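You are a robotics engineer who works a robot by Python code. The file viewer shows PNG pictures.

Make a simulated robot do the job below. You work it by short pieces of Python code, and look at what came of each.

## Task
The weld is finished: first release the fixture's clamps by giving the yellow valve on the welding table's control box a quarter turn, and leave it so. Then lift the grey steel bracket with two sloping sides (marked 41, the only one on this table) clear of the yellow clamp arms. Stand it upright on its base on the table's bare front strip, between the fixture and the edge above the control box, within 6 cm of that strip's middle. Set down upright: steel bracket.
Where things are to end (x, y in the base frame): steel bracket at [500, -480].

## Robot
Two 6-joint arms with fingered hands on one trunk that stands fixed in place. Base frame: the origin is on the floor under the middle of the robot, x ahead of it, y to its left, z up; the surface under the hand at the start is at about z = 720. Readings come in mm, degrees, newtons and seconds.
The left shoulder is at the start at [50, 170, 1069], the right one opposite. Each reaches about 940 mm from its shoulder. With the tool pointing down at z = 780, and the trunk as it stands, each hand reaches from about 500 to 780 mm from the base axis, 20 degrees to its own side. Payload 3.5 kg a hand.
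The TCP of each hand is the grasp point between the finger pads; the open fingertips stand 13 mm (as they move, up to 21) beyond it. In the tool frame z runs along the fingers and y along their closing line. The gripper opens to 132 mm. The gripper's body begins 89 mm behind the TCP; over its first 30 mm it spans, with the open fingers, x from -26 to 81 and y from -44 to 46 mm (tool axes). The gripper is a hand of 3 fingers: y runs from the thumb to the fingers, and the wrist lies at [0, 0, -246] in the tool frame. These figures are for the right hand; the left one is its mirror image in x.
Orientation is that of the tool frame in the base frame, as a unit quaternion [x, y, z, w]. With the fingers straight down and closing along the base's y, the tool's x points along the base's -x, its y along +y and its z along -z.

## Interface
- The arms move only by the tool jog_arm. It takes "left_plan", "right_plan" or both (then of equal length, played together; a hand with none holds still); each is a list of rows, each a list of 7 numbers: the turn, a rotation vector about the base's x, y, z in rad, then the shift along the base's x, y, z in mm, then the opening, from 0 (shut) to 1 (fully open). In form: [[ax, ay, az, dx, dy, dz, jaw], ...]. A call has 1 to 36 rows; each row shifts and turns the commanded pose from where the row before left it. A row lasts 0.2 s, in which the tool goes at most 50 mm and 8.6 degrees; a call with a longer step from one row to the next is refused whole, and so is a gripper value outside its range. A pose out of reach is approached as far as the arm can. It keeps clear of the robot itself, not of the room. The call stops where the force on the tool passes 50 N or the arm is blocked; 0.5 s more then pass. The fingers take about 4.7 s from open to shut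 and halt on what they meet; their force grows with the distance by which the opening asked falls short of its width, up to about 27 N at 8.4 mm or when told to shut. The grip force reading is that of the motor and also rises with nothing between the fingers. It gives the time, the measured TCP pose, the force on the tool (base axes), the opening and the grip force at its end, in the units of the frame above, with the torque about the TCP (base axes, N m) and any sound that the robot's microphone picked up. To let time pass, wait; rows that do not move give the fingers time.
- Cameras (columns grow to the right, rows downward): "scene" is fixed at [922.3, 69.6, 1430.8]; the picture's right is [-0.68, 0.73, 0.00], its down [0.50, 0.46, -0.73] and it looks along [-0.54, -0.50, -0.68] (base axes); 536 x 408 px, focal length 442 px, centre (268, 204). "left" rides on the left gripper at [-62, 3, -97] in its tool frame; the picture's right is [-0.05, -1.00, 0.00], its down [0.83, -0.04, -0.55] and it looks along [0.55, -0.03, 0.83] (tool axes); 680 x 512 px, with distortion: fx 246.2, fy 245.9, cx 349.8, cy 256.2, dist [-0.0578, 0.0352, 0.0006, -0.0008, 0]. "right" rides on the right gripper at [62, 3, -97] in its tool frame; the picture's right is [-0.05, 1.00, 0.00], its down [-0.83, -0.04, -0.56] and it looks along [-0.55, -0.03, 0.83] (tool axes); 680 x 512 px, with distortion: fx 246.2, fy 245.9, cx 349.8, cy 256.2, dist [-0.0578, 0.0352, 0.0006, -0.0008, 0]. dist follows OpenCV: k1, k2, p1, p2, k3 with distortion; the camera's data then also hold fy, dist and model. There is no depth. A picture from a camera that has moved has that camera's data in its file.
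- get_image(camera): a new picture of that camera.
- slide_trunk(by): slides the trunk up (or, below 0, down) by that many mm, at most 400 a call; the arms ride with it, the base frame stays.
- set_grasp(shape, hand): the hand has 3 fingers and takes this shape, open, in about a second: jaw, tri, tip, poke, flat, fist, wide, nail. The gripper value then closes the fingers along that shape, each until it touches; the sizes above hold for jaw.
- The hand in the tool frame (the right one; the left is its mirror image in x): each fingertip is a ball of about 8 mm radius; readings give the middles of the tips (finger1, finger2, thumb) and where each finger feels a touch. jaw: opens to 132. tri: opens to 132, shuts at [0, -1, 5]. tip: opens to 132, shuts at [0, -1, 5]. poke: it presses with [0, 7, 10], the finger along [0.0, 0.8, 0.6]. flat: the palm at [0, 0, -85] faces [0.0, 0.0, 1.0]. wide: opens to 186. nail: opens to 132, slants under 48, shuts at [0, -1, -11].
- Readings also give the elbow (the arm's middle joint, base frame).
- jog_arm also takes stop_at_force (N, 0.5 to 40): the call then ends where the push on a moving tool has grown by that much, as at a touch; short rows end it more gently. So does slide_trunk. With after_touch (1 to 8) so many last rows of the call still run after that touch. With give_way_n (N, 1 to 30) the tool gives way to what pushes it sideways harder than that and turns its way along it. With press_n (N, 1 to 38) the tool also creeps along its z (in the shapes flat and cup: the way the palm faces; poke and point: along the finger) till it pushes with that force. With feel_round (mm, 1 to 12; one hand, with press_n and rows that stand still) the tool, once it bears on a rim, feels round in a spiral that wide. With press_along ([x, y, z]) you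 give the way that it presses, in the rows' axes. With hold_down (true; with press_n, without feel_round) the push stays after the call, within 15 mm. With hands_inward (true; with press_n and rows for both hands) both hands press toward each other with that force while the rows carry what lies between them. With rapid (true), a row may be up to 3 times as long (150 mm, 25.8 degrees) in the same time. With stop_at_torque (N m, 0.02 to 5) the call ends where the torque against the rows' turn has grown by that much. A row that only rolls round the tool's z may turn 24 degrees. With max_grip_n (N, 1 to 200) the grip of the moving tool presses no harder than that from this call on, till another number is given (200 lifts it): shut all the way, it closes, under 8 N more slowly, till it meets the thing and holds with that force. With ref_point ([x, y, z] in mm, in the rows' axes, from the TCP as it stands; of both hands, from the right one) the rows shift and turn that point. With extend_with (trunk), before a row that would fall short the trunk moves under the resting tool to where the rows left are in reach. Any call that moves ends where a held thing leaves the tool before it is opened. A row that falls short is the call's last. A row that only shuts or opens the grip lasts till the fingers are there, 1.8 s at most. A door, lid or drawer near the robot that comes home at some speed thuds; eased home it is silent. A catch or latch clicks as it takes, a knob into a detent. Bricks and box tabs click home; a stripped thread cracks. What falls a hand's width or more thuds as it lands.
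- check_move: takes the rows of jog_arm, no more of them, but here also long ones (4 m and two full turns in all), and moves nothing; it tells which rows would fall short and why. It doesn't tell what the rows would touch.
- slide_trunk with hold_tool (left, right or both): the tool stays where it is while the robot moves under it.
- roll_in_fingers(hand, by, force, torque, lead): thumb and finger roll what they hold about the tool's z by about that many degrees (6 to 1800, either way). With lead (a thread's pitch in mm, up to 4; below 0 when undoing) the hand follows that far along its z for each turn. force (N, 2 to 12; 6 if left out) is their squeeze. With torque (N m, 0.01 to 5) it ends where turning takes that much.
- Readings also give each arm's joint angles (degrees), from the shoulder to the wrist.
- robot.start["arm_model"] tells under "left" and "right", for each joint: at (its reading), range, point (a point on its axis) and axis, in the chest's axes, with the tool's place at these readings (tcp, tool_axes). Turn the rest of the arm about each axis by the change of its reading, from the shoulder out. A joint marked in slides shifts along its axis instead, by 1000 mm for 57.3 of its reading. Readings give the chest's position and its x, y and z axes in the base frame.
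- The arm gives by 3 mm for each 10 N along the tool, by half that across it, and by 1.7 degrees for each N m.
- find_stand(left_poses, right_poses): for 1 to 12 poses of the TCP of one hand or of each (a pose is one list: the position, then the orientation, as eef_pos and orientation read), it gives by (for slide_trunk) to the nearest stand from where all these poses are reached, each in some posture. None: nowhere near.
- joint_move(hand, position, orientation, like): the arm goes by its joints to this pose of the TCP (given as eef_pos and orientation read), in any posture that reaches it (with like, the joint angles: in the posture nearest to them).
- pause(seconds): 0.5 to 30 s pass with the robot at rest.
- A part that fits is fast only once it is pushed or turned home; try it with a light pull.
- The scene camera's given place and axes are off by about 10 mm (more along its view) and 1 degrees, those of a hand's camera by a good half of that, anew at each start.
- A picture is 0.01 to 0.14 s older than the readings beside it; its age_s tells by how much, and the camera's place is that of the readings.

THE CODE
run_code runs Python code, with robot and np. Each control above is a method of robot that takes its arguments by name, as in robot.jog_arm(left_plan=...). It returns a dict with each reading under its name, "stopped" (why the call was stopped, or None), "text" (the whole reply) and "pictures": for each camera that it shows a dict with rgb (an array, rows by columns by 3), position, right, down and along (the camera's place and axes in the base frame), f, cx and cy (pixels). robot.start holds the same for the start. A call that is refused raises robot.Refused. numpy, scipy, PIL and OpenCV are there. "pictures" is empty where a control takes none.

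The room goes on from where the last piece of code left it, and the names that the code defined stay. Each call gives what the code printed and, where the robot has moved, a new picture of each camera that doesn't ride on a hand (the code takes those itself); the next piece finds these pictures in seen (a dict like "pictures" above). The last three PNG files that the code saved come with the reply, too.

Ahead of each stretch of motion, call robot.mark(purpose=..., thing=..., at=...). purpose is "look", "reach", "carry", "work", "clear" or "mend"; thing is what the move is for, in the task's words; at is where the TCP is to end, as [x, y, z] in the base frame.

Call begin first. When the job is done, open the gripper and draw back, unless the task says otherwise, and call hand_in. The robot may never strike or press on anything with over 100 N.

Request:
begin()

```text
The code runs in /workdir/runs/start0.
time_s: 0.0
left_eef_pos: [632.0, -31.5, 1004.6]
left_orientation: [0.001, 1.0, 0.001, 0.0]
left_wrist_force: [0.4, -0.2, -0.9]
left_ft_torque: [-0.01, -0.01, -0.05]
left_width: 132.1
left_grip_force: 0.1
left_shape: jaw
left_fingertips: [[-11.2, 74.0, 5.1], [12.0, 73.7, 5.0], [-0.1, -75.0, 4.1]]
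left_joint angles: [-18.9, 106.6, 0.0, 12.7, -0.1, -106.5, 108.8]
left_elbow: [539.2, 2.8, 1220.2]
right_eef_pos: [450.1, -496.0, 958.6]
right_orientation: [0.0, 1.0, 0.0, 0.0]
right_wrist_force: [-0.6, -0.9, -0.5]
right_ft_torque: [-0.01, 0.01, 0.01]
right_width: 131.6
right_grip_force: 0.0
right_shape: jaw
right_fingertips: [[12.4, 74.2, 4.7], [-11.6, 73.4, 5.7], [0.6, -74.6, 3.1]]
right_joint angles: [39.3, 104.9, 0.0, 6.5, 0.0, -104.9, -129.3]
right_elbow: [375.3, -435.1, 1179.9]
trunk travel left (down, up): [-554.0, 156.0]
chest position: [-0.3, -1.3, 1067.9]
chest axes: [[1.0, 0.0, -0.0001], [0.0, 1.0, 0.0006], [0.0001, -0.0006, 1.0]]
at 0 s; pictures: scene
```

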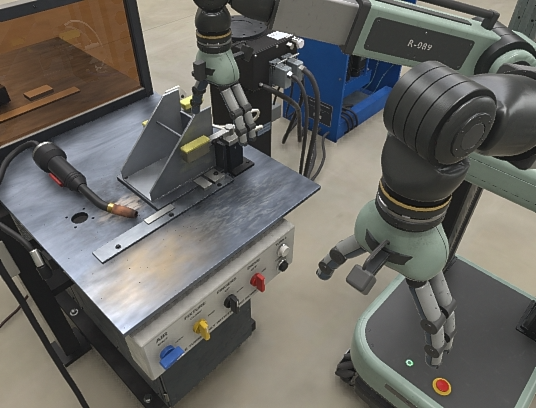

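```python
from PIL import Image
import cv2, json
print(robot.start.keys())
print(robot.start['arm_model'])
P={}
for c in ['scene','left','right']:
    r=robot.get_image(camera=c)
    p=r['pictures'][c]; P[c]=p
    print(c,{k:v for k,v in p.items() if k!='rgb'})
    im=Image.fromarray(p['rgb']); 
    s=3 if c=='scene' else 2
    im.resize((im.width*s,im.height*s),Image.LANCZOS).save(c+'0.png')
```

```text
dict_keys(['stopped', 'text', 'time_s', 'left_eef_pos', 'left_orientation', 'left_wrist_force', 'left_ft_torque', 'left_width', 'left_grip_force', 'left_shape', 'left_fingertips', 'left_joint angles', 'left_elbow', 'right_eef_pos', 'right_orientation', 'right_wrist_force', 'right_ft_torque', 'right_width', 'right_grip_force', 'right_shape', 'right_fingertips', 'right_joint angles', 'right_elbow', 'trunk travel left (down, up)', 'chest position', 'chest axes', 'pictures', 'arm_model'])
{'left': {'at': [-18.89, 106.58, 0.01, 12.66, -0.07, -106.45, 108.81], 'range': [[-107.0, 107.0], [38.0, 138.0], [0.0, 0.0], [0.0, 16.0], [-164.0, 164.0], [-115.0, 115.0], [-172.0, 172.0]], 'point': [[49.9, 170.6, -129.4], [49.9, 170.6, 0.6], [321.9, 77.6, 86.3], [540.5, 2.9, 155.1], [540.5, 2.9, 155.1], [631.2, -28.1, 183.7], [631.3, -28.1, 118.7]], 'axis': [[-0.0001, 0.0006, 1.0], [-0.3237, -0.9462, 0.0005], [0.0, 0.0, 0.0], [0.9068, -0.3101, 0.2856], [-0.9068, 0.3101, -0.2856], [-0.3234, -0.9463, -0.0007], [-0.0026, 0.0002, 1.0]], 'slides': [False, False, False, True, False, False, False], 'tcp': [631.8, -28.2, -62.7], 'tool_axes': [[-1.0, 0.001, -0.0026], [0.001, 1.0, -0.0002], [0.0026, -0.0002, -1.0]]}, 'right': {'at': [39.26, 104.9, 0.0, 6.49, 0.0, -104.9, -129.25], 'range': [[-107.0, 107.0], [38.0, 138.0], [0.0, 0.0], [0.0, 16.0], [-164.0, 164.0], [-115.0, 115.0], [-172.0, 172.0]],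 'point': [[49.9, -169.4, -129.2], [49.9, -169.4, 0.8], [274.4, -352.8, 78.1], [374.1, -434.3, 112.4], [374.1, -434.3, 112.4], [449.0, -495.4, 138.2], [449.0, -495.5, 73.2]], 'axis': [[0.0001, -0.0006, -1.0], [-0.6328, -0.7743, 0.0004], [0.0, 0.0, 0.0], [0.7483, -0.6114, 0.2576], [0.7483, -0.6114, 0.2576], [-0.6328, -0.7743, 0.0004], [0.0, -0.0006, -1.0]], 'slides': [False, False, False, True, False, False, False], 'tcp': [449.0, -495.6, -108.2], 'tool_axes': [[-1.0, 0.0001, 0.0], [0.0001, 1.0, -0.0006], [0.0, -0.0006, -1.0]]}}
scene {'position': array([ 922.3,   69.6, 1430.8]), 'right': array([-0.6835,  0.7299,  0.    ]), 'down': array([ 0.4958,  0.4643, -0.7339]), 'along': array([-0.5357, -0.5016, -0.6792]), 'f': 441.5, 'cx': 268.0, 'cy': 204.0, 'age_s': 0.096}
left {'position': array([ 694.6,  -26.9, 1102.8]), 'right': array([ 0.0509, -0.9987, -0.0025]), 'down': array([-0.8321, -0.0438,  0.553 ]), 'along': array([-0.5524, -0.026 , -0.8332]), 'f': 246.2, 'cx': 349.8, 'cy': 256.2, 'fy': 245.9, 'dist': array([-0.0578,  0.0352,  0.0006, -0.0008,  0.    ]), 'model': 'radial', 'age_s': 0.021}
right {'position': array([ 388.3, -493.7, 1056.7]), 'right': array([0.0514, 0.9986, 0.001 ]), 'down': array([ 0.8312, -0.0433,  0.5542]), 'along': array([ 0.5536, -0.0277, -0.8324]), 'f': 246.2, 'cx': 349.8, 'cy': 256.2, 'fy': 245.9, 'dist': array([-0.0578,  0.0352,  0.0006, -0.0008,  0.    ]), 'model': 'radial', 'age_s': 0.016}
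at 0 s; pictures: scene0.png, left0.png, right0.png
```

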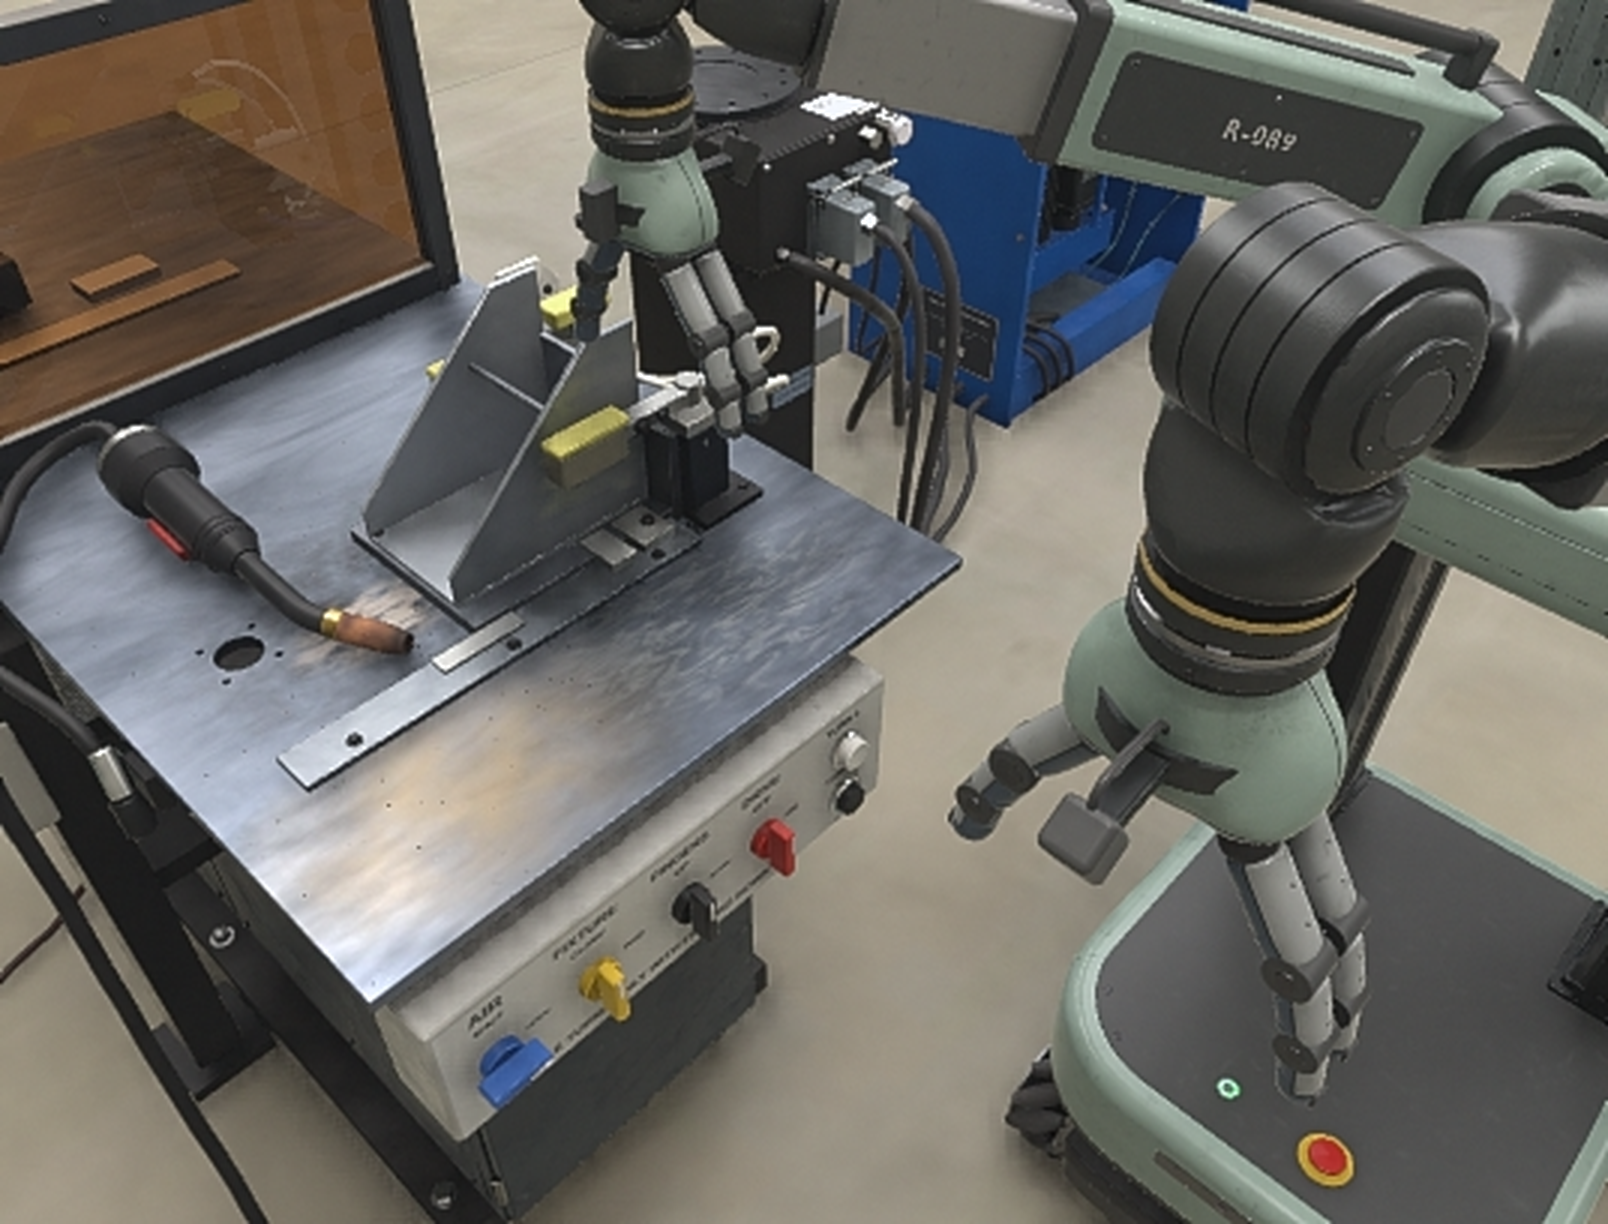

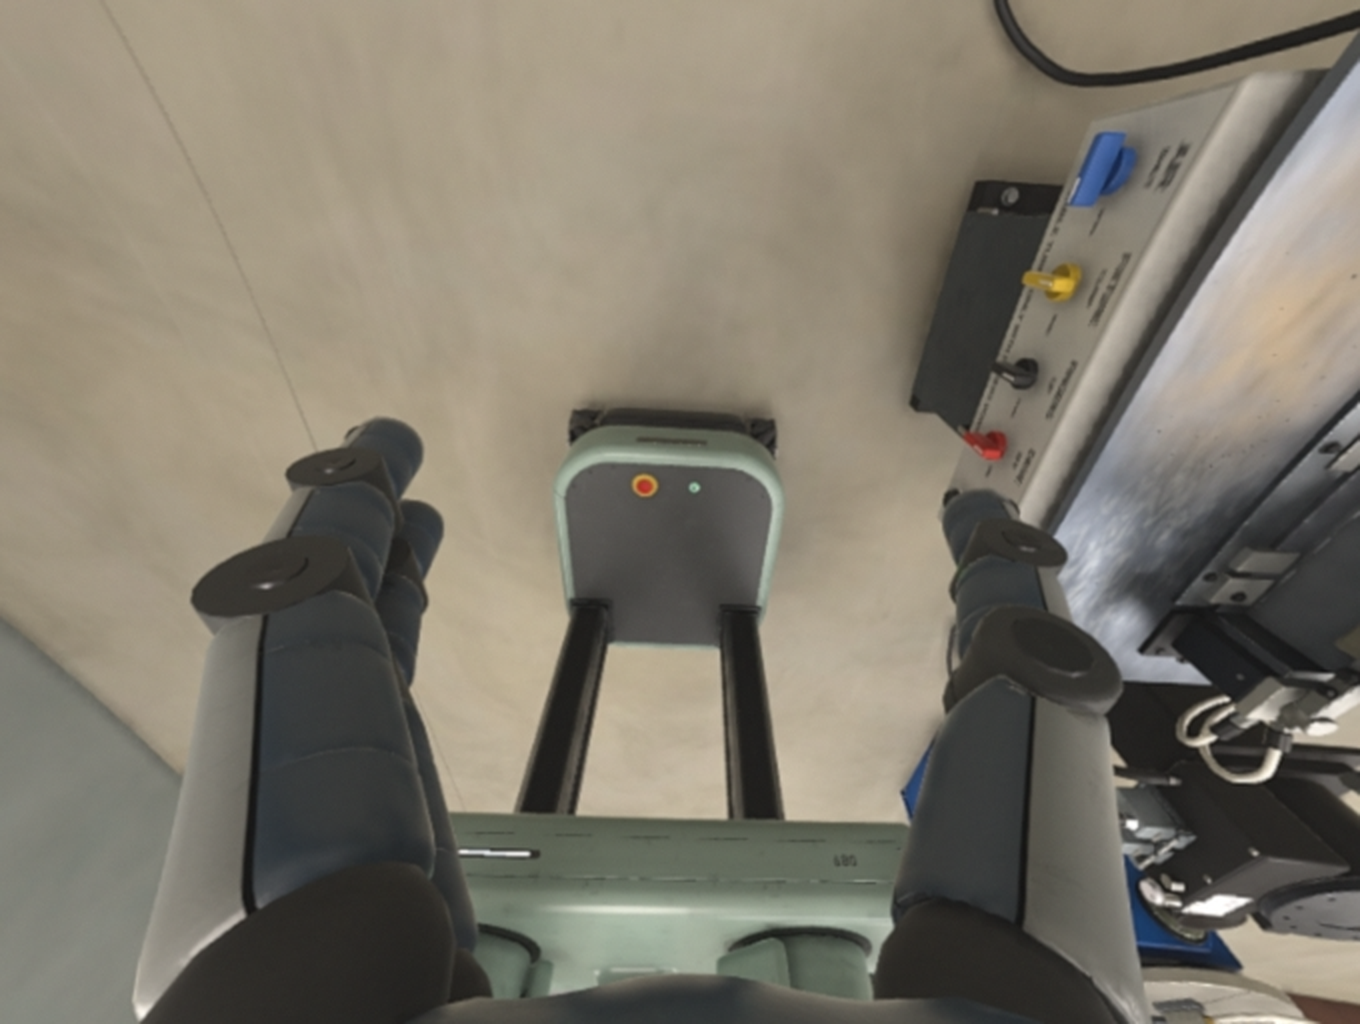

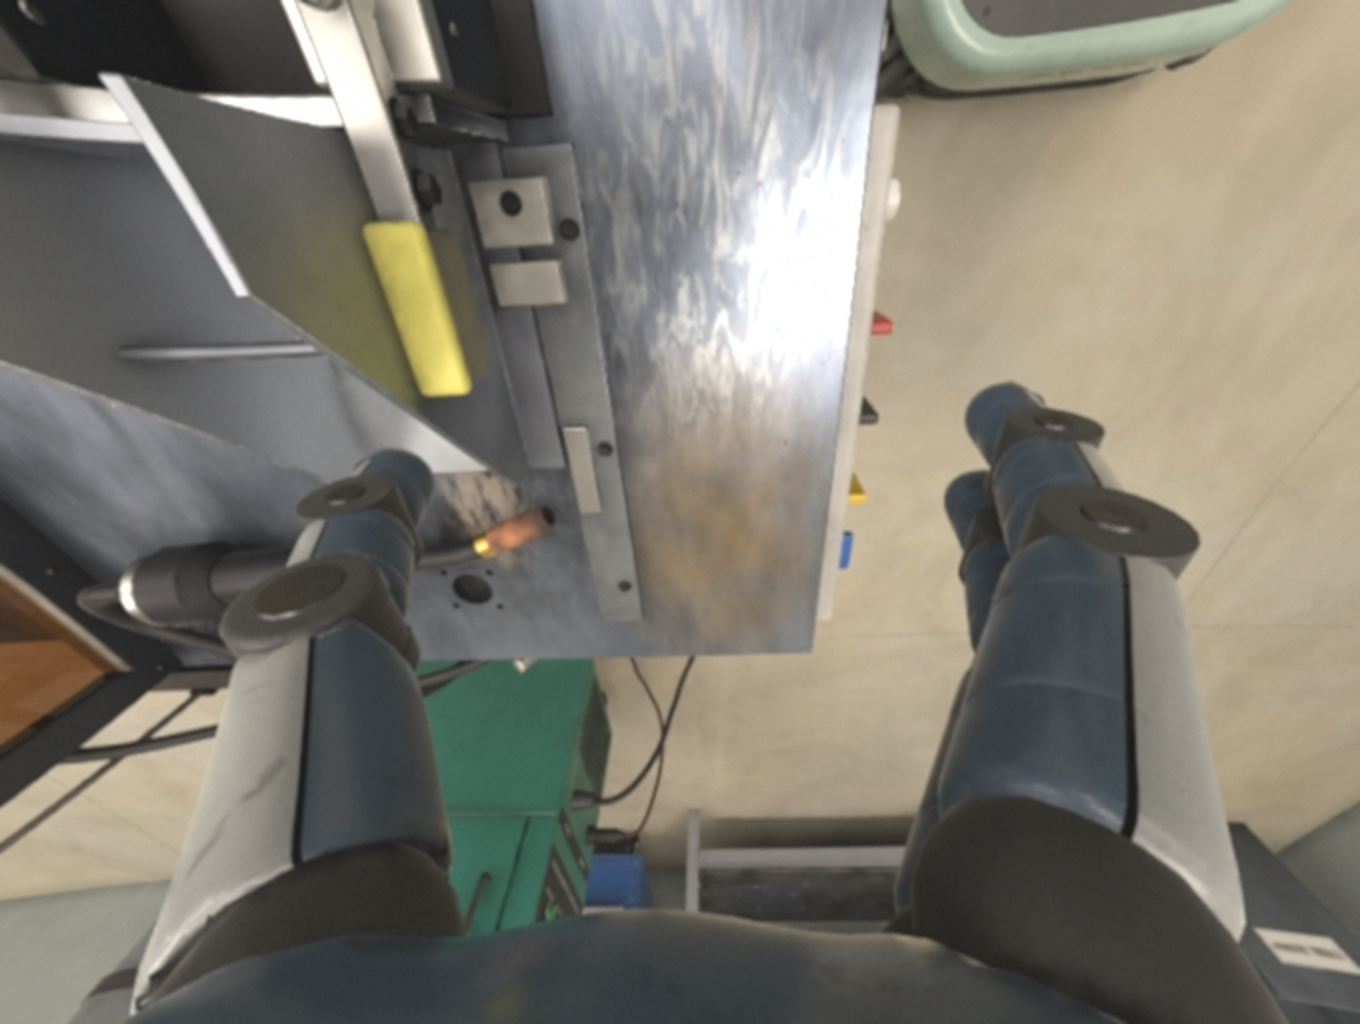

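```python
from scipy.spatial.transform import Rotation as Rot
from PIL import ImageDraw
def ray(p,u,v):
    if 'dist' in p:
        K=np.array([[p['f'],0,p['cx']],[0,p['fy'],p['cy']],[0,0,1]])
        x,y=cv2.undistortPointsIter(np.array([[[u,v]]],float),K,np.array(p['dist']),None,None,(3,100,1e-9))[0,0]
    else:
        x,y=(u-p['cx'])/p['f'],(v-p['cy'])/p['f']
    d=x*np.array(p['right'])+y*np.array(p['down'])+np.array(p['along'])
    return np.array(p['position']),d/np.linalg.norm(d)
def proj(p,X):
    X=np.atleast_2d(np.array(X,float))-p['position']
    c=np.stack([X@p['right'],X@p['down'],X@p['along']],1)
    if 'dist' in p:
        K=np.array([[p['f'],0,p['cx']],[0,p['fy'],p['cy']],[0,0,1]])
        return cv2.projectPoints(c,np.zeros(3),np.zeros(3),K,np.array(p['dist']))[0][:,0]
    return np.stack([p['cx']+p['f']*c[:,0]/c[:,2],p['cy']+p['f']*c[:,1]/c[:,2]],1)
def tri(*obs):
    A=np.zeros((3,3));b=np.zeros(3);rs=[]
    for p,u,v in obs:
        o,d=ray(p,u,v);M=np.eye(3)-np.outer(d,d);A+=M;b+=M@o;rs.append((o,M))
    X=np.linalg.solve(A,b)
    return X.round(1),[round(float(np.linalg.norm(M@(X-o))),1) for o,M in rs]
def onplane(p,u,v,val,ax=2):
    o,d=ray(p,u,v);return (o+d*(val-o[ax])/d[ax]).round(1)
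def crop(p,x0,y0,x1,y1,name,s=None,grid=10,pts=None):
    rgb=p['rgb']
    if s is None: s=int(min(1400/(x1-x0),1100/(y1-y0)))
    im=Image.fromarray(rgb[y0:y1,x0:x1]).resize(((x1-x0)*s,(y1-y0)*s),Image.BICUBIC)
    d=ImageDraw.Draw(im)
    for x in range((x0//grid+1)*grid,x1,grid):
        X=(x-x0+.5)*s; d.line([(X,0),(X,8)],fill=(255,0,0)); d.text((X+2,8),str(x),fill=(255,0,0))
        for y in range((y0//grid+1)*grid,y1,grid):
            Y=(y-y0+.5)*s; d.ellipse([X-1,Y-1,X+1,Y+1],fill=(255,0,0))
    for y in range((y0//grid+1)*grid,y1,grid):
        Y=(y-y0+.5)*s; d.line([(0,Y),(8,Y)],fill=(255,0,0)); d.text((10,Y-5),str(y),fill=(255,0,0))
    if pts is not None:
        for u,v in pts:
            X=(u-x0+.5)*s;Y=(v-y0+.5)*s; d.ellipse([X-3,Y-3,X+3,Y+3],outline=(0,255,0))
    im.save(name); print(name,'scale',s,'origin',x0,y0)
def avg(c,n=6):
    ps=[robot.get_image(camera=c)['pictures'][c] for i in range(n)]
    p=dict(ps[-1]); p['rgb']=np.mean([q['rgb'] for q in ps],0).round().astype(np.uint8); return p
P0={c:avg(c) for c in ['scene','left','right']}
crop(P0['scene'],140,260,280,380,'a.png')
crop(P0['left'],470,50,620,250,'b.png')
crop(P0['scene'],105,70,275,220,'c.png')
```

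```text
a.png scale 9 origin 140 260
b.png scale 5 origin 470 50
c.png scale 7 origin 105 70
at 0 s; pictures: a.png, b.png, c.png
```

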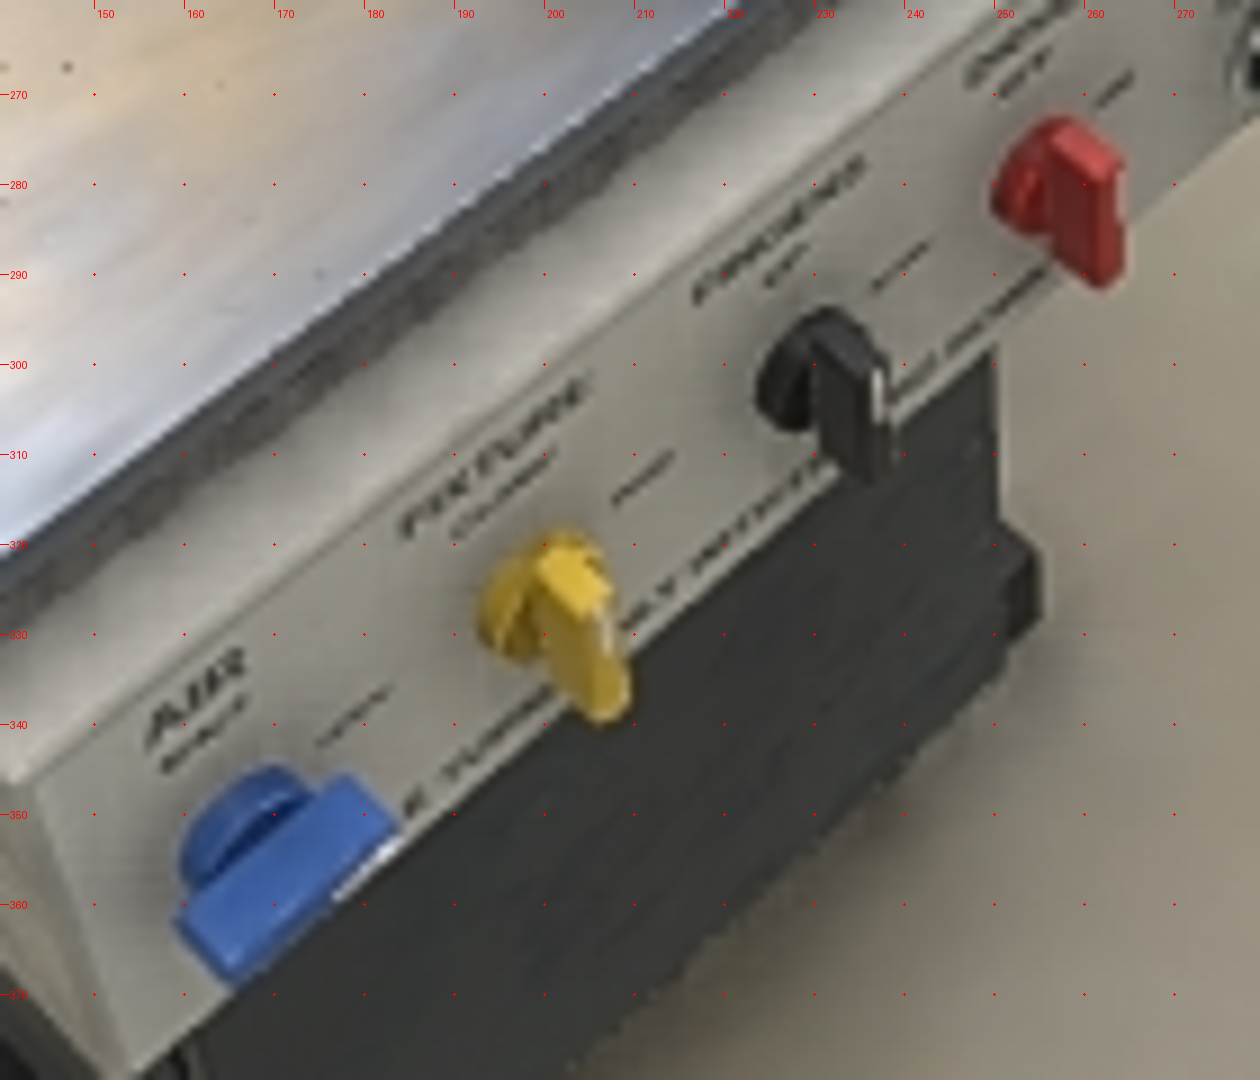

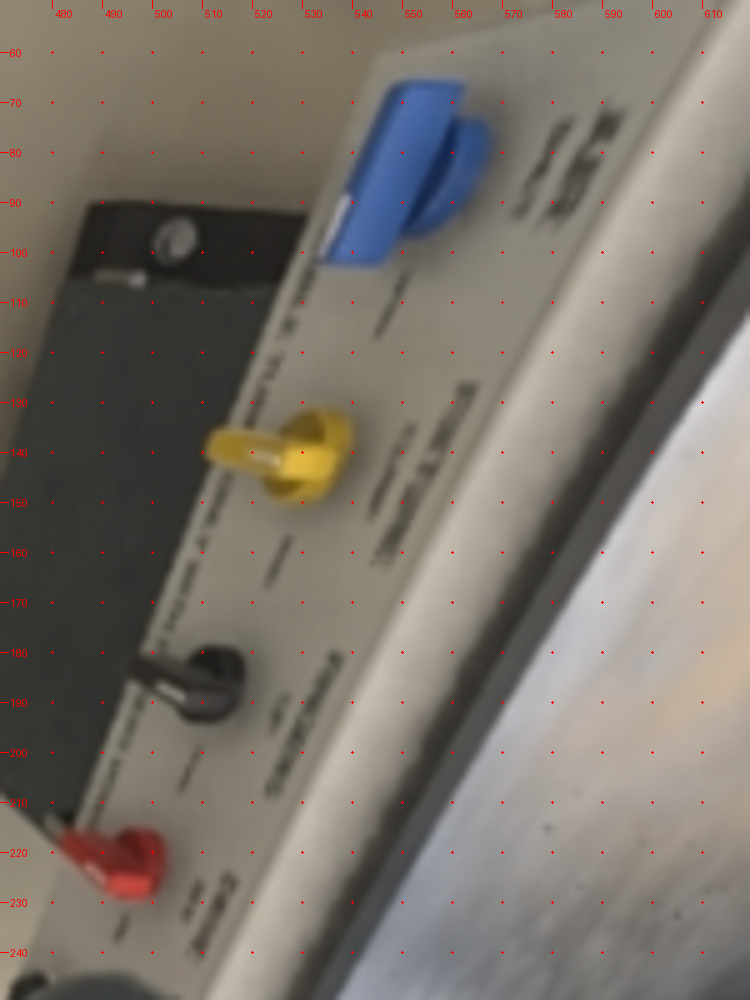

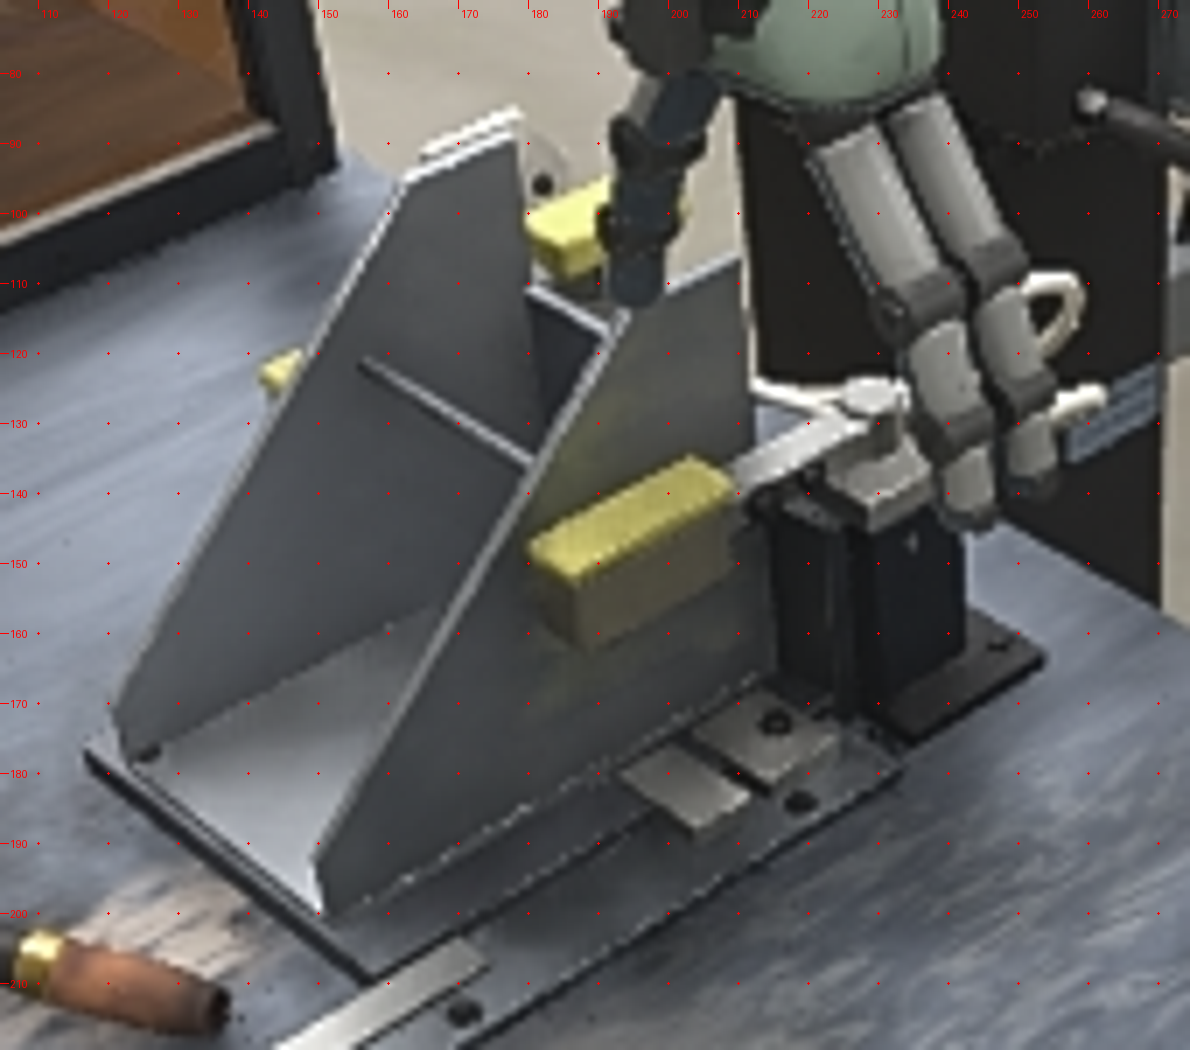

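```python
crop(P0['right'],0,0,330,270,'a.png',grid=20)
crop(P0['right'],270,120,470,350,'b.png')
crop(P0['left'],530,170,680,420,'c.png')
S,L,R=P0['scene'],P0['left'],P0['right']
print('yellow top outer', tri((S,206,326.5),(L,527,142.5)), tri((S,206,326.5),(L,527,142.5),(R,432,248.5)))
print('yellow bottom outer', tri((S,208,338),(L,511,138.5)))
print('table corner', tri((S,123.5,333.5),(R,405.5,326)), onplane(S,123.5,333.5,720), onplane(R,405.5,326,720))
print('table corner2', onplane(S,320,186.5,720))
```

```text
a.png scale 4 origin 0 0
b.png scale 4 origin 270 120
c.png scale 4 origin 530 170
yellow top outer (array([ 636.5, -379.7,  588.5]), [4.1, 4.1]) (array([ 650. , -345.2,  645.2]), [8.4, 8.9, 2.0])
yellow bottom outer (array([ 636.1, -379.1,  537.5]), [6.5, 6.5])
table corner (array([ 788.9, -403.7,  724. ]), [4.1, 4.1]) [ 789.9 -410.6  720. ] [ 789.5 -400.   720. ]
table corner2 [ 227.1 -405.   720. ]
at 0 s; pictures: a.png, b.png, c.png
```

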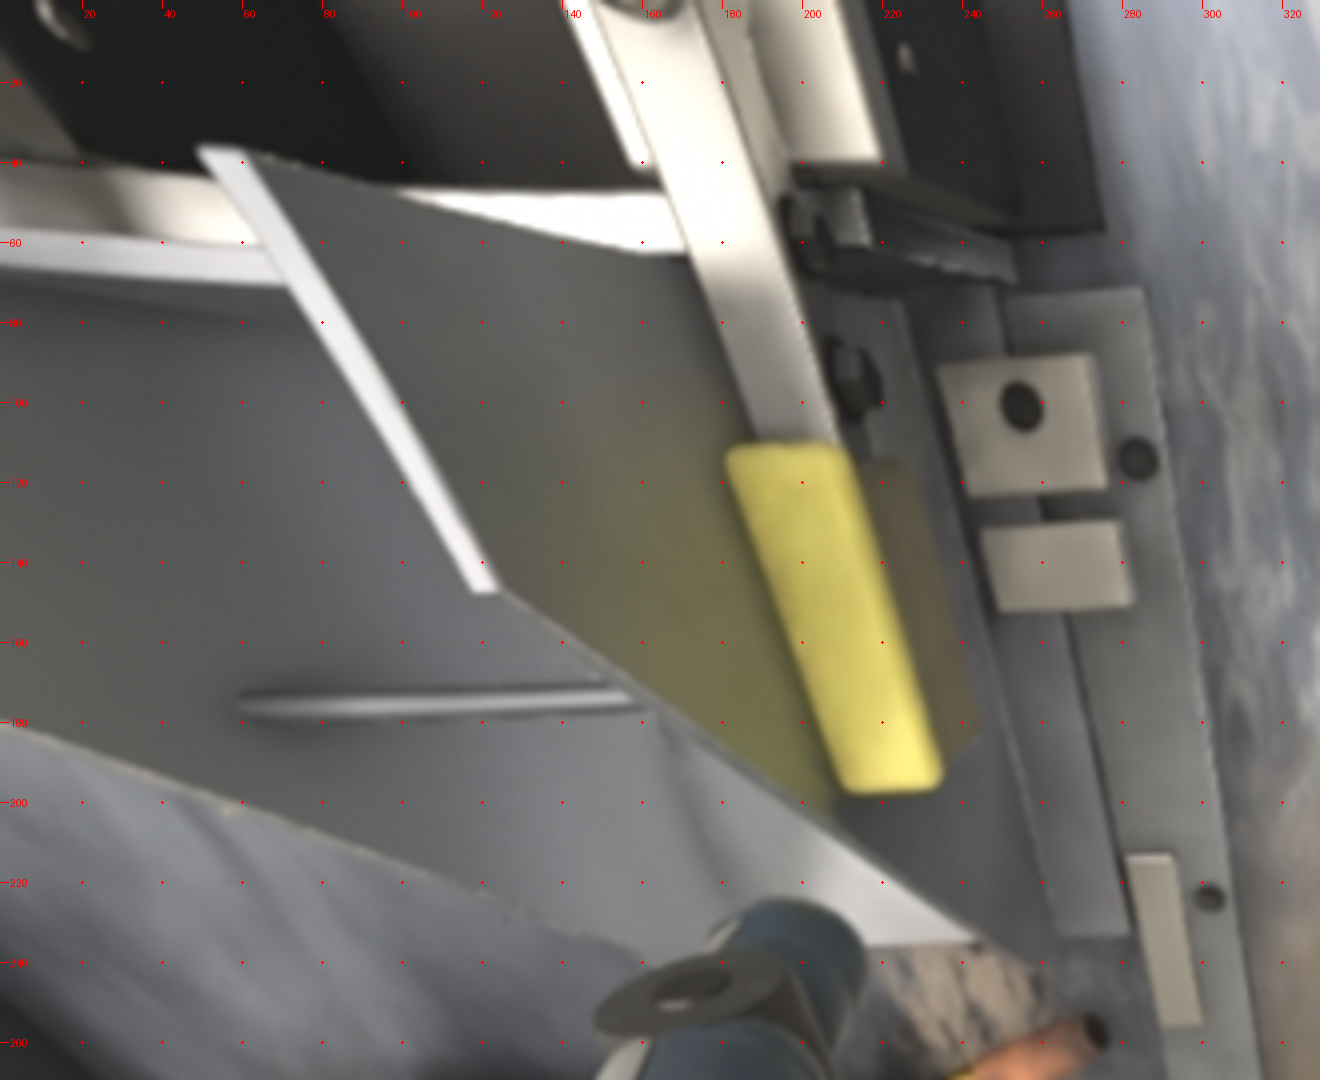

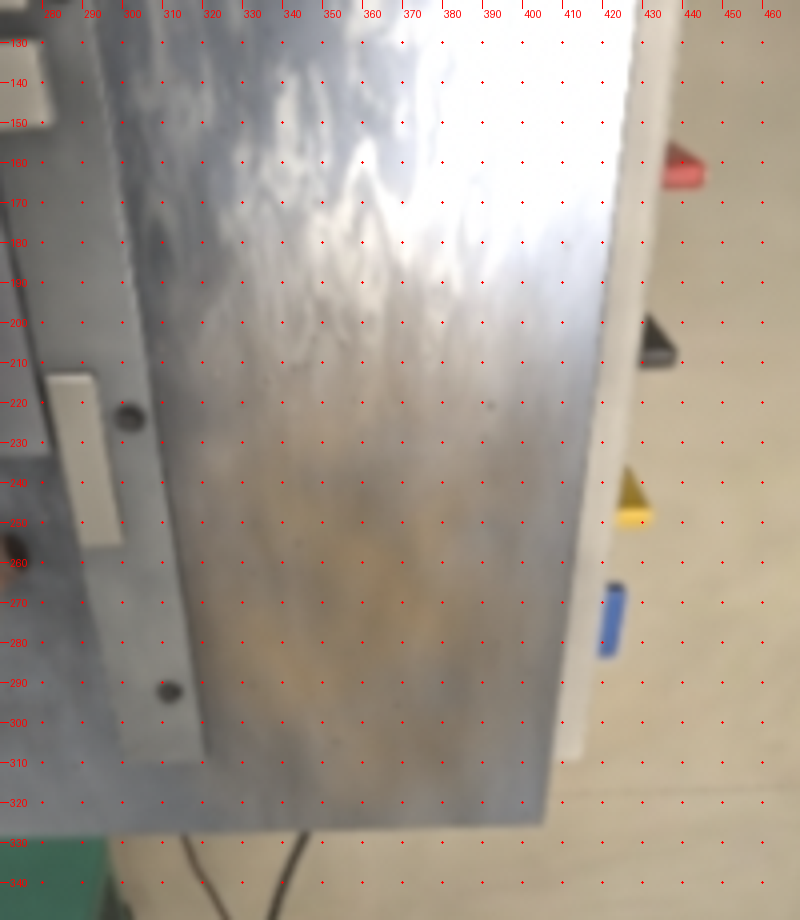

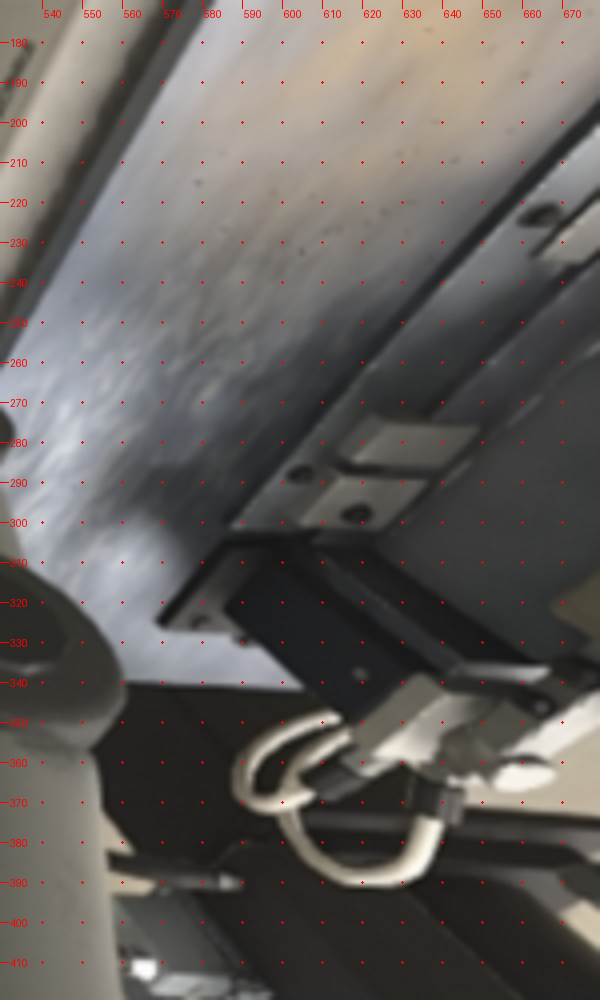

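```python
def tips(r,h):
    Rm=Rot.from_quat(r[h+'_orientation']); return Rm.apply(np.array(r[h+'_fingertips']))+np.array(r[h+'_eef_pos'])
st=robot.start
tl,tr=tips(st,'left'),tips(st,'right')
print(proj(S,tl),proj(S,tr),proj(L,tl),proj(R,tr))
crop(S,300,220,480,380,'a.png',pts=proj(S,tl))
crop(S,50,190,190,345,'b.png')
crop(L,150,180,540,300,'c.png',pts=proj(L,tl),grid=20)
```

```text
[[433.48699718 364.31093226]
 [443.8479866  349.01341429]
 [325.57203784 278.25907118]] [[253.3991901  141.00634031]
 [244.02261085 146.71591213]
 [197.08106741 114.03137417]] [[195.59980202 218.80543172]
 [209.08044052 259.99676942]
 [501.33721146 254.20551227]] [[511.03606732 214.9781126 ]
 [494.20798302 257.03621997]
 [201.12008736 252.46011462]]
a.png scale 6 origin 300 220
b.png scale 7 origin 50 190
c.png scale 3 origin 150 180
at 0 s; pictures: a.png, b.png, c.png
```

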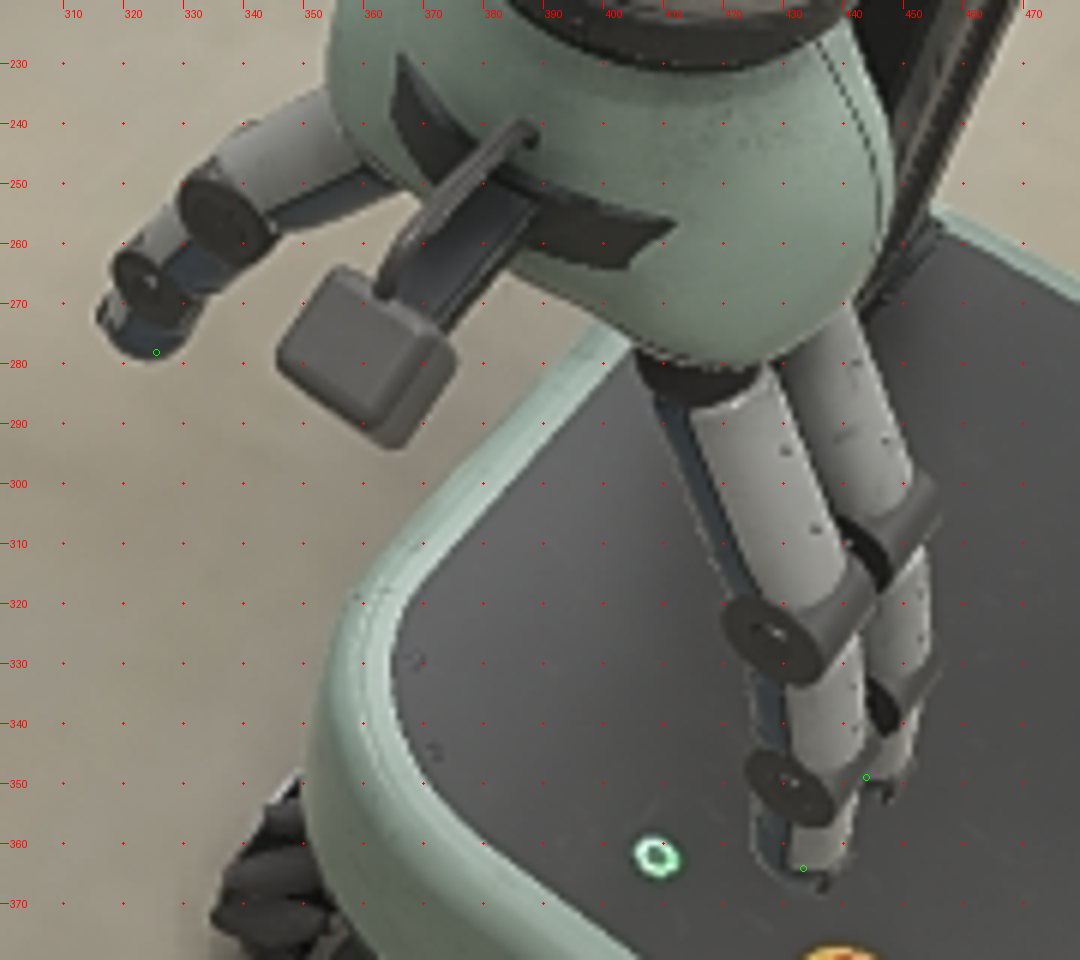

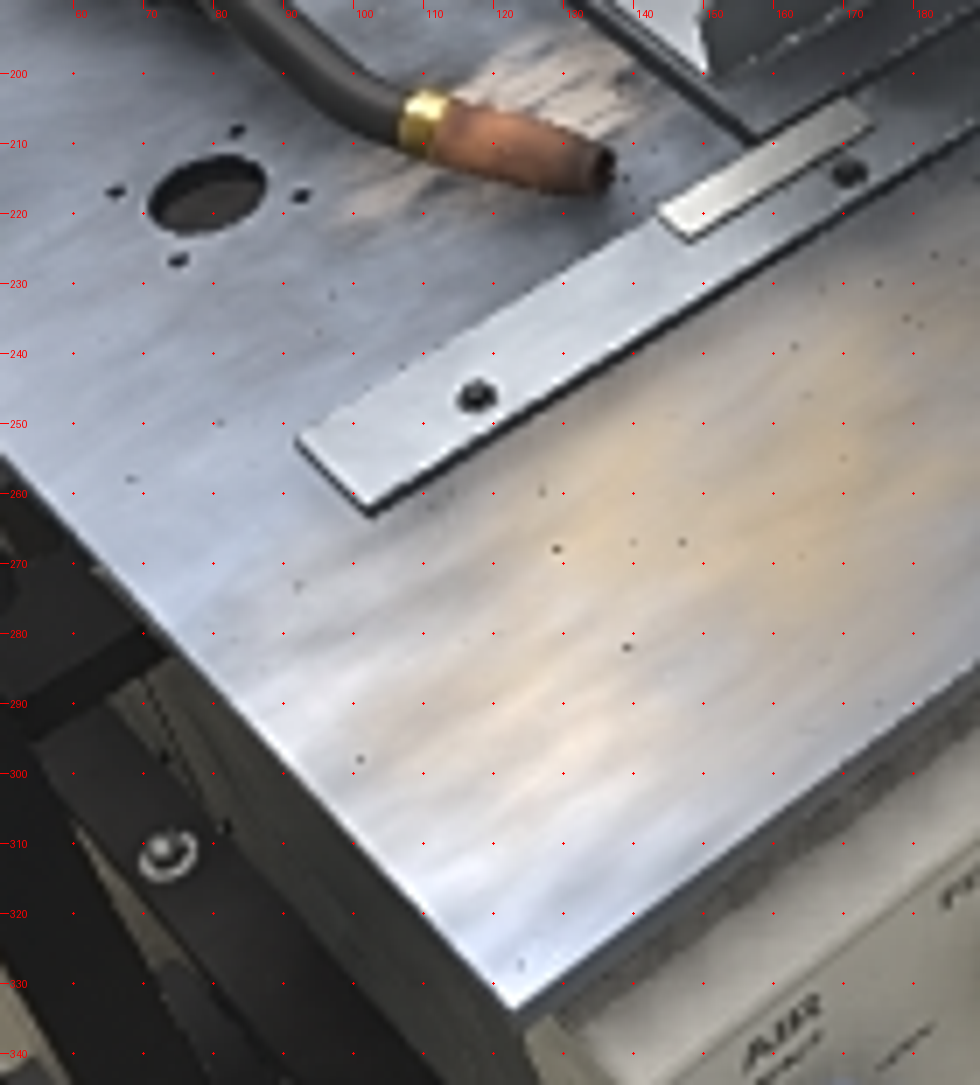

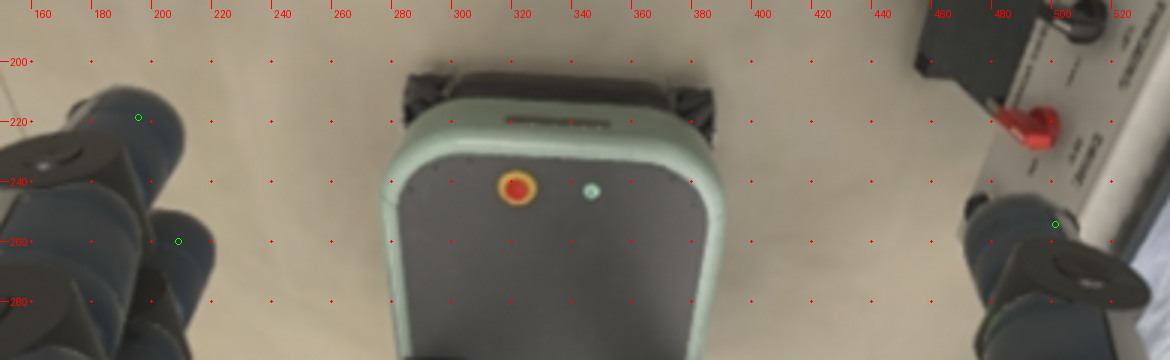

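```python
from scipy.optimize import least_squares
def corr(p,c):
    # c: rotvec (deg) and shift (mm) in camera's frame
    B=np.stack([p['right'],p['down'],p['along']],1)
    U,_,Vt=np.linalg.svd(B);B=U@Vt
    B2=B@Rot.from_rotvec(np.radians(c[:3])).as_matrix()
    q=dict(p);q['position']=np.array(p['position'])+B@c[3:6];q['right'],q['down'],q['along']=B2.T
    return q
pics={'S':(S,'scene'),'L':(L,'left'),'R':(R,'right')}
obs={
'corner':{'S':(123,333.7),'R':(405.5,325.5)},
'b1':{'S':(117.7,246),'R':(311.7,292.5)},
'b2':{'S':(171,214.3),'R':(302,224),'L':(664.5,223)},
'b3':{'S':(219,184),'R':(284,114),'L':(604.5,288)},
'b4':{'S':(215.3,172.7),'R':(254.7,101),'L':(618.7,297.5)},
'hole':{'S':(79.2,217.3),'R':(236,294)},
'ytop':{'S':(206.3,327),'L':(526.7,142.5),'R':(432.5,248.5)},
'rtop':{'S':(263.5,278),'L':(493.5,227),'R':(445.5,163)},
'ktop':{'S':(237,300.5),'L':(507,190.5),'R':(438.5,209)},
'bl1':{'S':(165.5,367),'L':(549,66),'R':(423.7,283.5)},
'bl2':{'S':(184,352),'L':(535,102),'R':(426,267.5)},
'blk':{'S':(204.3,188.3),'R':(283,150.5),'L':(624,273.5)},
'stripc':{'S':(102,262),'R':(320.5,310)},
'estop':{'S':(442,385.5),'L':(322,242.5)},
'led':{'S':(408.8,362.3),'L':(346.7,243.3)},
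'topback':{'S':(210,106.5),'R':(60,36.5)},
'yarm':{'S':(187,152),'R':(235,196)},
'ybot':{'S':(208.5,338.5),'L':(511,138.5)},
}
fixed=[('S',tl[0],(432,358.5),2),('S',tl[2],(324,273),2),('S',tr[1],(243,141.5),1.5),('S',tr[0],(252,137),1.5),('S',tr[2],(195.5,110),1.5),
('L',tl[0],(193,226),5),('L',tl[1],(205,265),5),('L',tl[2],(488,260),5),
('R',tr[0],(501,208),5),('R',tr[1],(489,251),5),('R',tr[2],(198,242),5)]
zprior={'corner':(720,3),'hole':(720,3)}
cams=['scene','left','right']
def BA(verbose=True):
    names=list(obs)
    X0=np.array([tri(*[(pics[k][0],*uv) for k,uv in obs[n].items()])[0] for n in names])
    def res(x):
        C={c:x[6*i:6*i+6] for i,c in enumerate(cams)}
        Q={k:corr(p,C[c]) for k,(p,c) in pics.items()}
        X=x[18:].reshape(-1,3);r=[]
        r+=list(C['scene']/np.array([.6,.6,.6,6,6,10]))
        for c in cams[1:]: r+=list(C[c]/np.array([.4,.4,.4,3,3,4]))
        for n,Xi in zip(names,X):
            for k,uv in obs[n].items(): r+=list((proj(Q[k],Xi)[0]-uv)/0.7)
            if n in zprior: r.append((Xi[2]-zprior[n][0])/zprior[n][1])
        for k,Xi,uv,s in fixed: r+=list((proj(Q[k],Xi)[0]-uv)/s)
        return np.array(r)
    s=least_squares(res,np.r_[np.zeros(18),X0.ravel()],loss='soft_l1')
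    C={c:s.x[6*i:6*i+6] for i,c in enumerate(cams)}
    X=dict(zip(names,s.x[18:].reshape(-1,3)))
    sd=np.sqrt(np.diag(np.linalg.inv(s.jac.T@s.jac)))[18:].reshape(-1,3)
    if verbose:
        for c in C: print(c,C[c].round(2))
        for n,d in zip(names,sd): print(n,X[n].round(1),d.round(1),{k:(proj(corr(pics[k][0],C[pics[k][1]]),X[n])[0]-uv).round(1).tolist() for k,uv in obs[n].items()})
        for k,Xi,uv,s_ in fixed: print(k,(proj(corr(pics[k][0],C[pics[k][1]]),Xi)[0]-uv).round(1),end=' ')
    return C,X
C,X=BA()
```

```text
scene [-0.12  0.26 -0.31 -0.28  5.95  5.05]
left [ 0.4   0.48 -0.06  2.23 -2.13 -4.98]
right [ 0.04 -0.16 -0.37  2.34  3.4  -1.28]
corner [ 791.  -398.3  720.8] [2.3 2.5 2.2] {'S': [0.1, 0.1], 'R': [-0.2, 0.1]}
b1 [ 684.9 -575.6  729.6] [2.3 2.6 2.5] {'S': [0.1, 0.1], 'R': [-0.1, 0.1]}
b2 [ 549.5 -572.1  729. ] [1.9 2.3 2.4] {'S': [0.0, 0.0], 'R': [-0.1, 0.1], 'L': [-0.1, 0.1]}
b3 [ 404.6 -571.4  729.4] [1.9 2.3 3. ] {'S': [0.1, 0.1], 'R': [0.0, -0.1], 'L': [0.1, -0.1]}
b4 [ 389.8 -599.3  740.1] [1.9 2.5 3.1] {'S': [0.3, 0.1], 'R': [-0.1, 0.1], 'L': [0.0, 0.0]}
hole [ 692.7 -721.9  719.4] [2.6 3.3 2.3] {'S': [0.3, 0.2], 'R': [-0.2, 0.3]}
ytop [ 654.4 -342.2  646.6] [2.2 2.2 2.9] {'S': [0.0, -0.7], 'L': [-0.6, -0.2], 'R': [-0.2, 0.3]}
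rtop [ 489.7 -342.9  647.6] [2.1 2.1 2.9] {'S': [-0.3, -0.5], 'L': [-1.1, 0.1], 'R': [-0.1, 0.3]}
ktop [ 569.4 -342.4  647. ] [2.2 2.  2.7] {'S': [0.1, -0.5], 'L': [-0.1, -0.6], 'R': [0.0, -0.1]}
bl1 [ 759.2 -341.2  627. ] [2.5 2.5 3.3] {'S': [0.0, 0.9], 'L': [0.7, 0.3], 'R': [0.3, -0.4]}
bl2 [ 714.  -342.   626.6] [2.4 2.4 3. ] {'S': [0.1, -0.3], 'L': [-0.0, -0.4], 'R': [0.1, -0.4]}
blk [ 444.4 -579.4  732.9] [1.9 2.3 3. ] {'S': [0.0, 1.0], 'R': [0.0, -0.1], 'L': [0.2, 0.3]}
stripc [ 730.3 -564.4  728. ] [2.4 2.7 2.6] {'S': [-0.4, -0.2], 'R': [0.3, -0.3]}
estop [210.4  49.7 268.7] [24.1  4.  40. ] {'S': [-0.1, 0.1], 'L': [-0.1, 0.2]}
led [221.3 -47.1 283.1] [30.7  4.8 51.3] {'S': [-0.0, 0.0], 'L': [-0.0, 0.0]}
topback [ 363.4 -629.7  900.8] [2.  3.8 3.7] {'S': [0.2, 0.1], 'R': [-0.0, 0.0]}
yarm [ 463.5 -602.5  841.3] [1.8 2.4 2.8] {'S': [-0.6, -0.3], 'R': [0.2, -0.2]}
ybot [ 654.5 -341.2  601.4] [2.7 4.7 7.6] {'S': [0.0, 0.1], 'L': [0.1, 0.1]}
S [0.3 1.4] S [-0.1  0.4] S [-0.7  0.6] S [-0.2 -0.6] S [-0.3 -0.8] L [1.9 0.1] L [2.6 0.4] L [0.8 0.2] R [4.5 1.2] R [0.3 0.6] R [1.1 3. ]
at 0 s; pictures: none, as the robot has not moved
```

```python
Sc,Lc,Rc=corr(S,C['scene']),corr(L,C['left']),corr(R,C['right'])
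print('blue inner top',tri((Sc,159,361),(Lc,562,66.5)),tri((Sc,178,345.7),(Lc,546,102)))
print('yellow inner top',onplane(Sc,201,321.3,654.4,0),onplane(Lc,536,142.5,647))
print('panel top corner',tri((Sc,142.5,346.5),(Rc,415,309)))
print('FIXTURE',tri((Sc,194.5,310.5),(Lc,555,144)))
print('near top front',onplane(Rc,123.5,147,901),onplane(Rc,117.5,147,901),onplane(Rc,49,36,901),tri((Sc,194,114),(Rc,123.5,147)))
print('far top',onplane(Sc,162.5,95,901),onplane(Sc,178,88.5,901))
print('rod far',tri((Sc,156,121),(Rc,59,176)), )
print('base near corner', tri((Sc,158,209),(Rc,281.5,233)),onplane(Rc,281.5,233,728))
print('base far corner', onplane(Sc,116.5,176.5,728))
print('side feet', onplane(Sc,122.7,178,728), onplane(Sc,151,200.5,728),onplane(Rc,264,232,728))
print('back plate top',onplane(Sc,180.5,110.5,366,0),onplane(Sc,191,117,366,0))
print('back foot',onplane(Sc,213,166,728), onplane(Rc,249,72,728))
print('yarm',[onplane(Rc,*uv,841) for uv in [(181,111),(211,111),(235,196),(210,197)]])
print('far yarm',onplane(Sc,141.5,123,841))
print('strip',onplane(Rc,286,71,726),onplane(Sc,320,186.5,720))
# rectified view of the panel
def rect(p,o,ex,ey,w,h,s):
    uu,vv=np.meshgrid(np.arange(int(w*s)),np.arange(int(h*s)))
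    Xs=np.array(o)+uu.reshape(-1,1)/s*np.array(ex)+vv.reshape(-1,1)/s*np.array(ey)
    m=proj(p,Xs).reshape(uu.shape+(2,)).astype(np.float32)
    return cv2.remap(p['rgb'],m[...,0],m[...,1],cv2.INTER_CUBIC)
a=rect(Sc,[800,-374,700],[-1,0,0],[0,0,-1],440,150,3);b=rect(Lc,[800,-374,700],[-1,0,0],[0,0,-1],440,150,3)
Image.fromarray(np.vstack([a,b])).save('a.png')
```

```text
blue inner top (array([ 759.3, -361.3,  626.2]), [0.5, 0.5]) (array([ 714.3, -360.4,  626.9]), [0.0, 0.0])
yellow inner top [ 654.4 -358.3  647.1] [ 655.1 -359.4  647. ]
panel top corner (array([ 776. , -372.8,  689.3]), [0.8, 0.8])
FIXTURE (array([ 657.6, -369.8,  677. ]), [0.2, 0.2])
near top front [ 409.7 -631.1  901. ] [ 409.6 -634.7  901. ] [ 363.5 -634.1  901. ] (array([ 409.7, -630.9,  901.3]), [0.1, 0.1])
far top [ 406.3 -750.   901. ] [ 361.4 -748.5  901. ]
rod far (array([ 438. , -747.5,  845.1]), [0.2, 0.2])
base near corner (array([ 560.9, -604.3,  732.4]), [0.2, 0.2]) [ 563.4 -606.   728. ]
base far corner [ 558.7 -777.3  728. ]
side feet [ 551.4 -761.3  728. ] [ 552.5 -643.5  728. ] [ 560.3 -632.6  728. ]
back plate top [ 366.  -744.8  844.1] [ 366.  -704.4  842.7]
back foot [ 366.4 -636.7  728. ] [ 362.5 -602.5  728. ]
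yarm [array([ 393.5, -624.5,  841. ]), array([ 394.7, -601.1,  841. ]), array([ 463.7, -602.8,  841. ]), array([ 463.3, -626.9,  841. ])]
far yarm [ 463.8 -771.5  841. ]
strip [ 363.6 -562.1  726. ] [ 233.7 -394.8  720. ]
at 0 s; pictures: a.png
```

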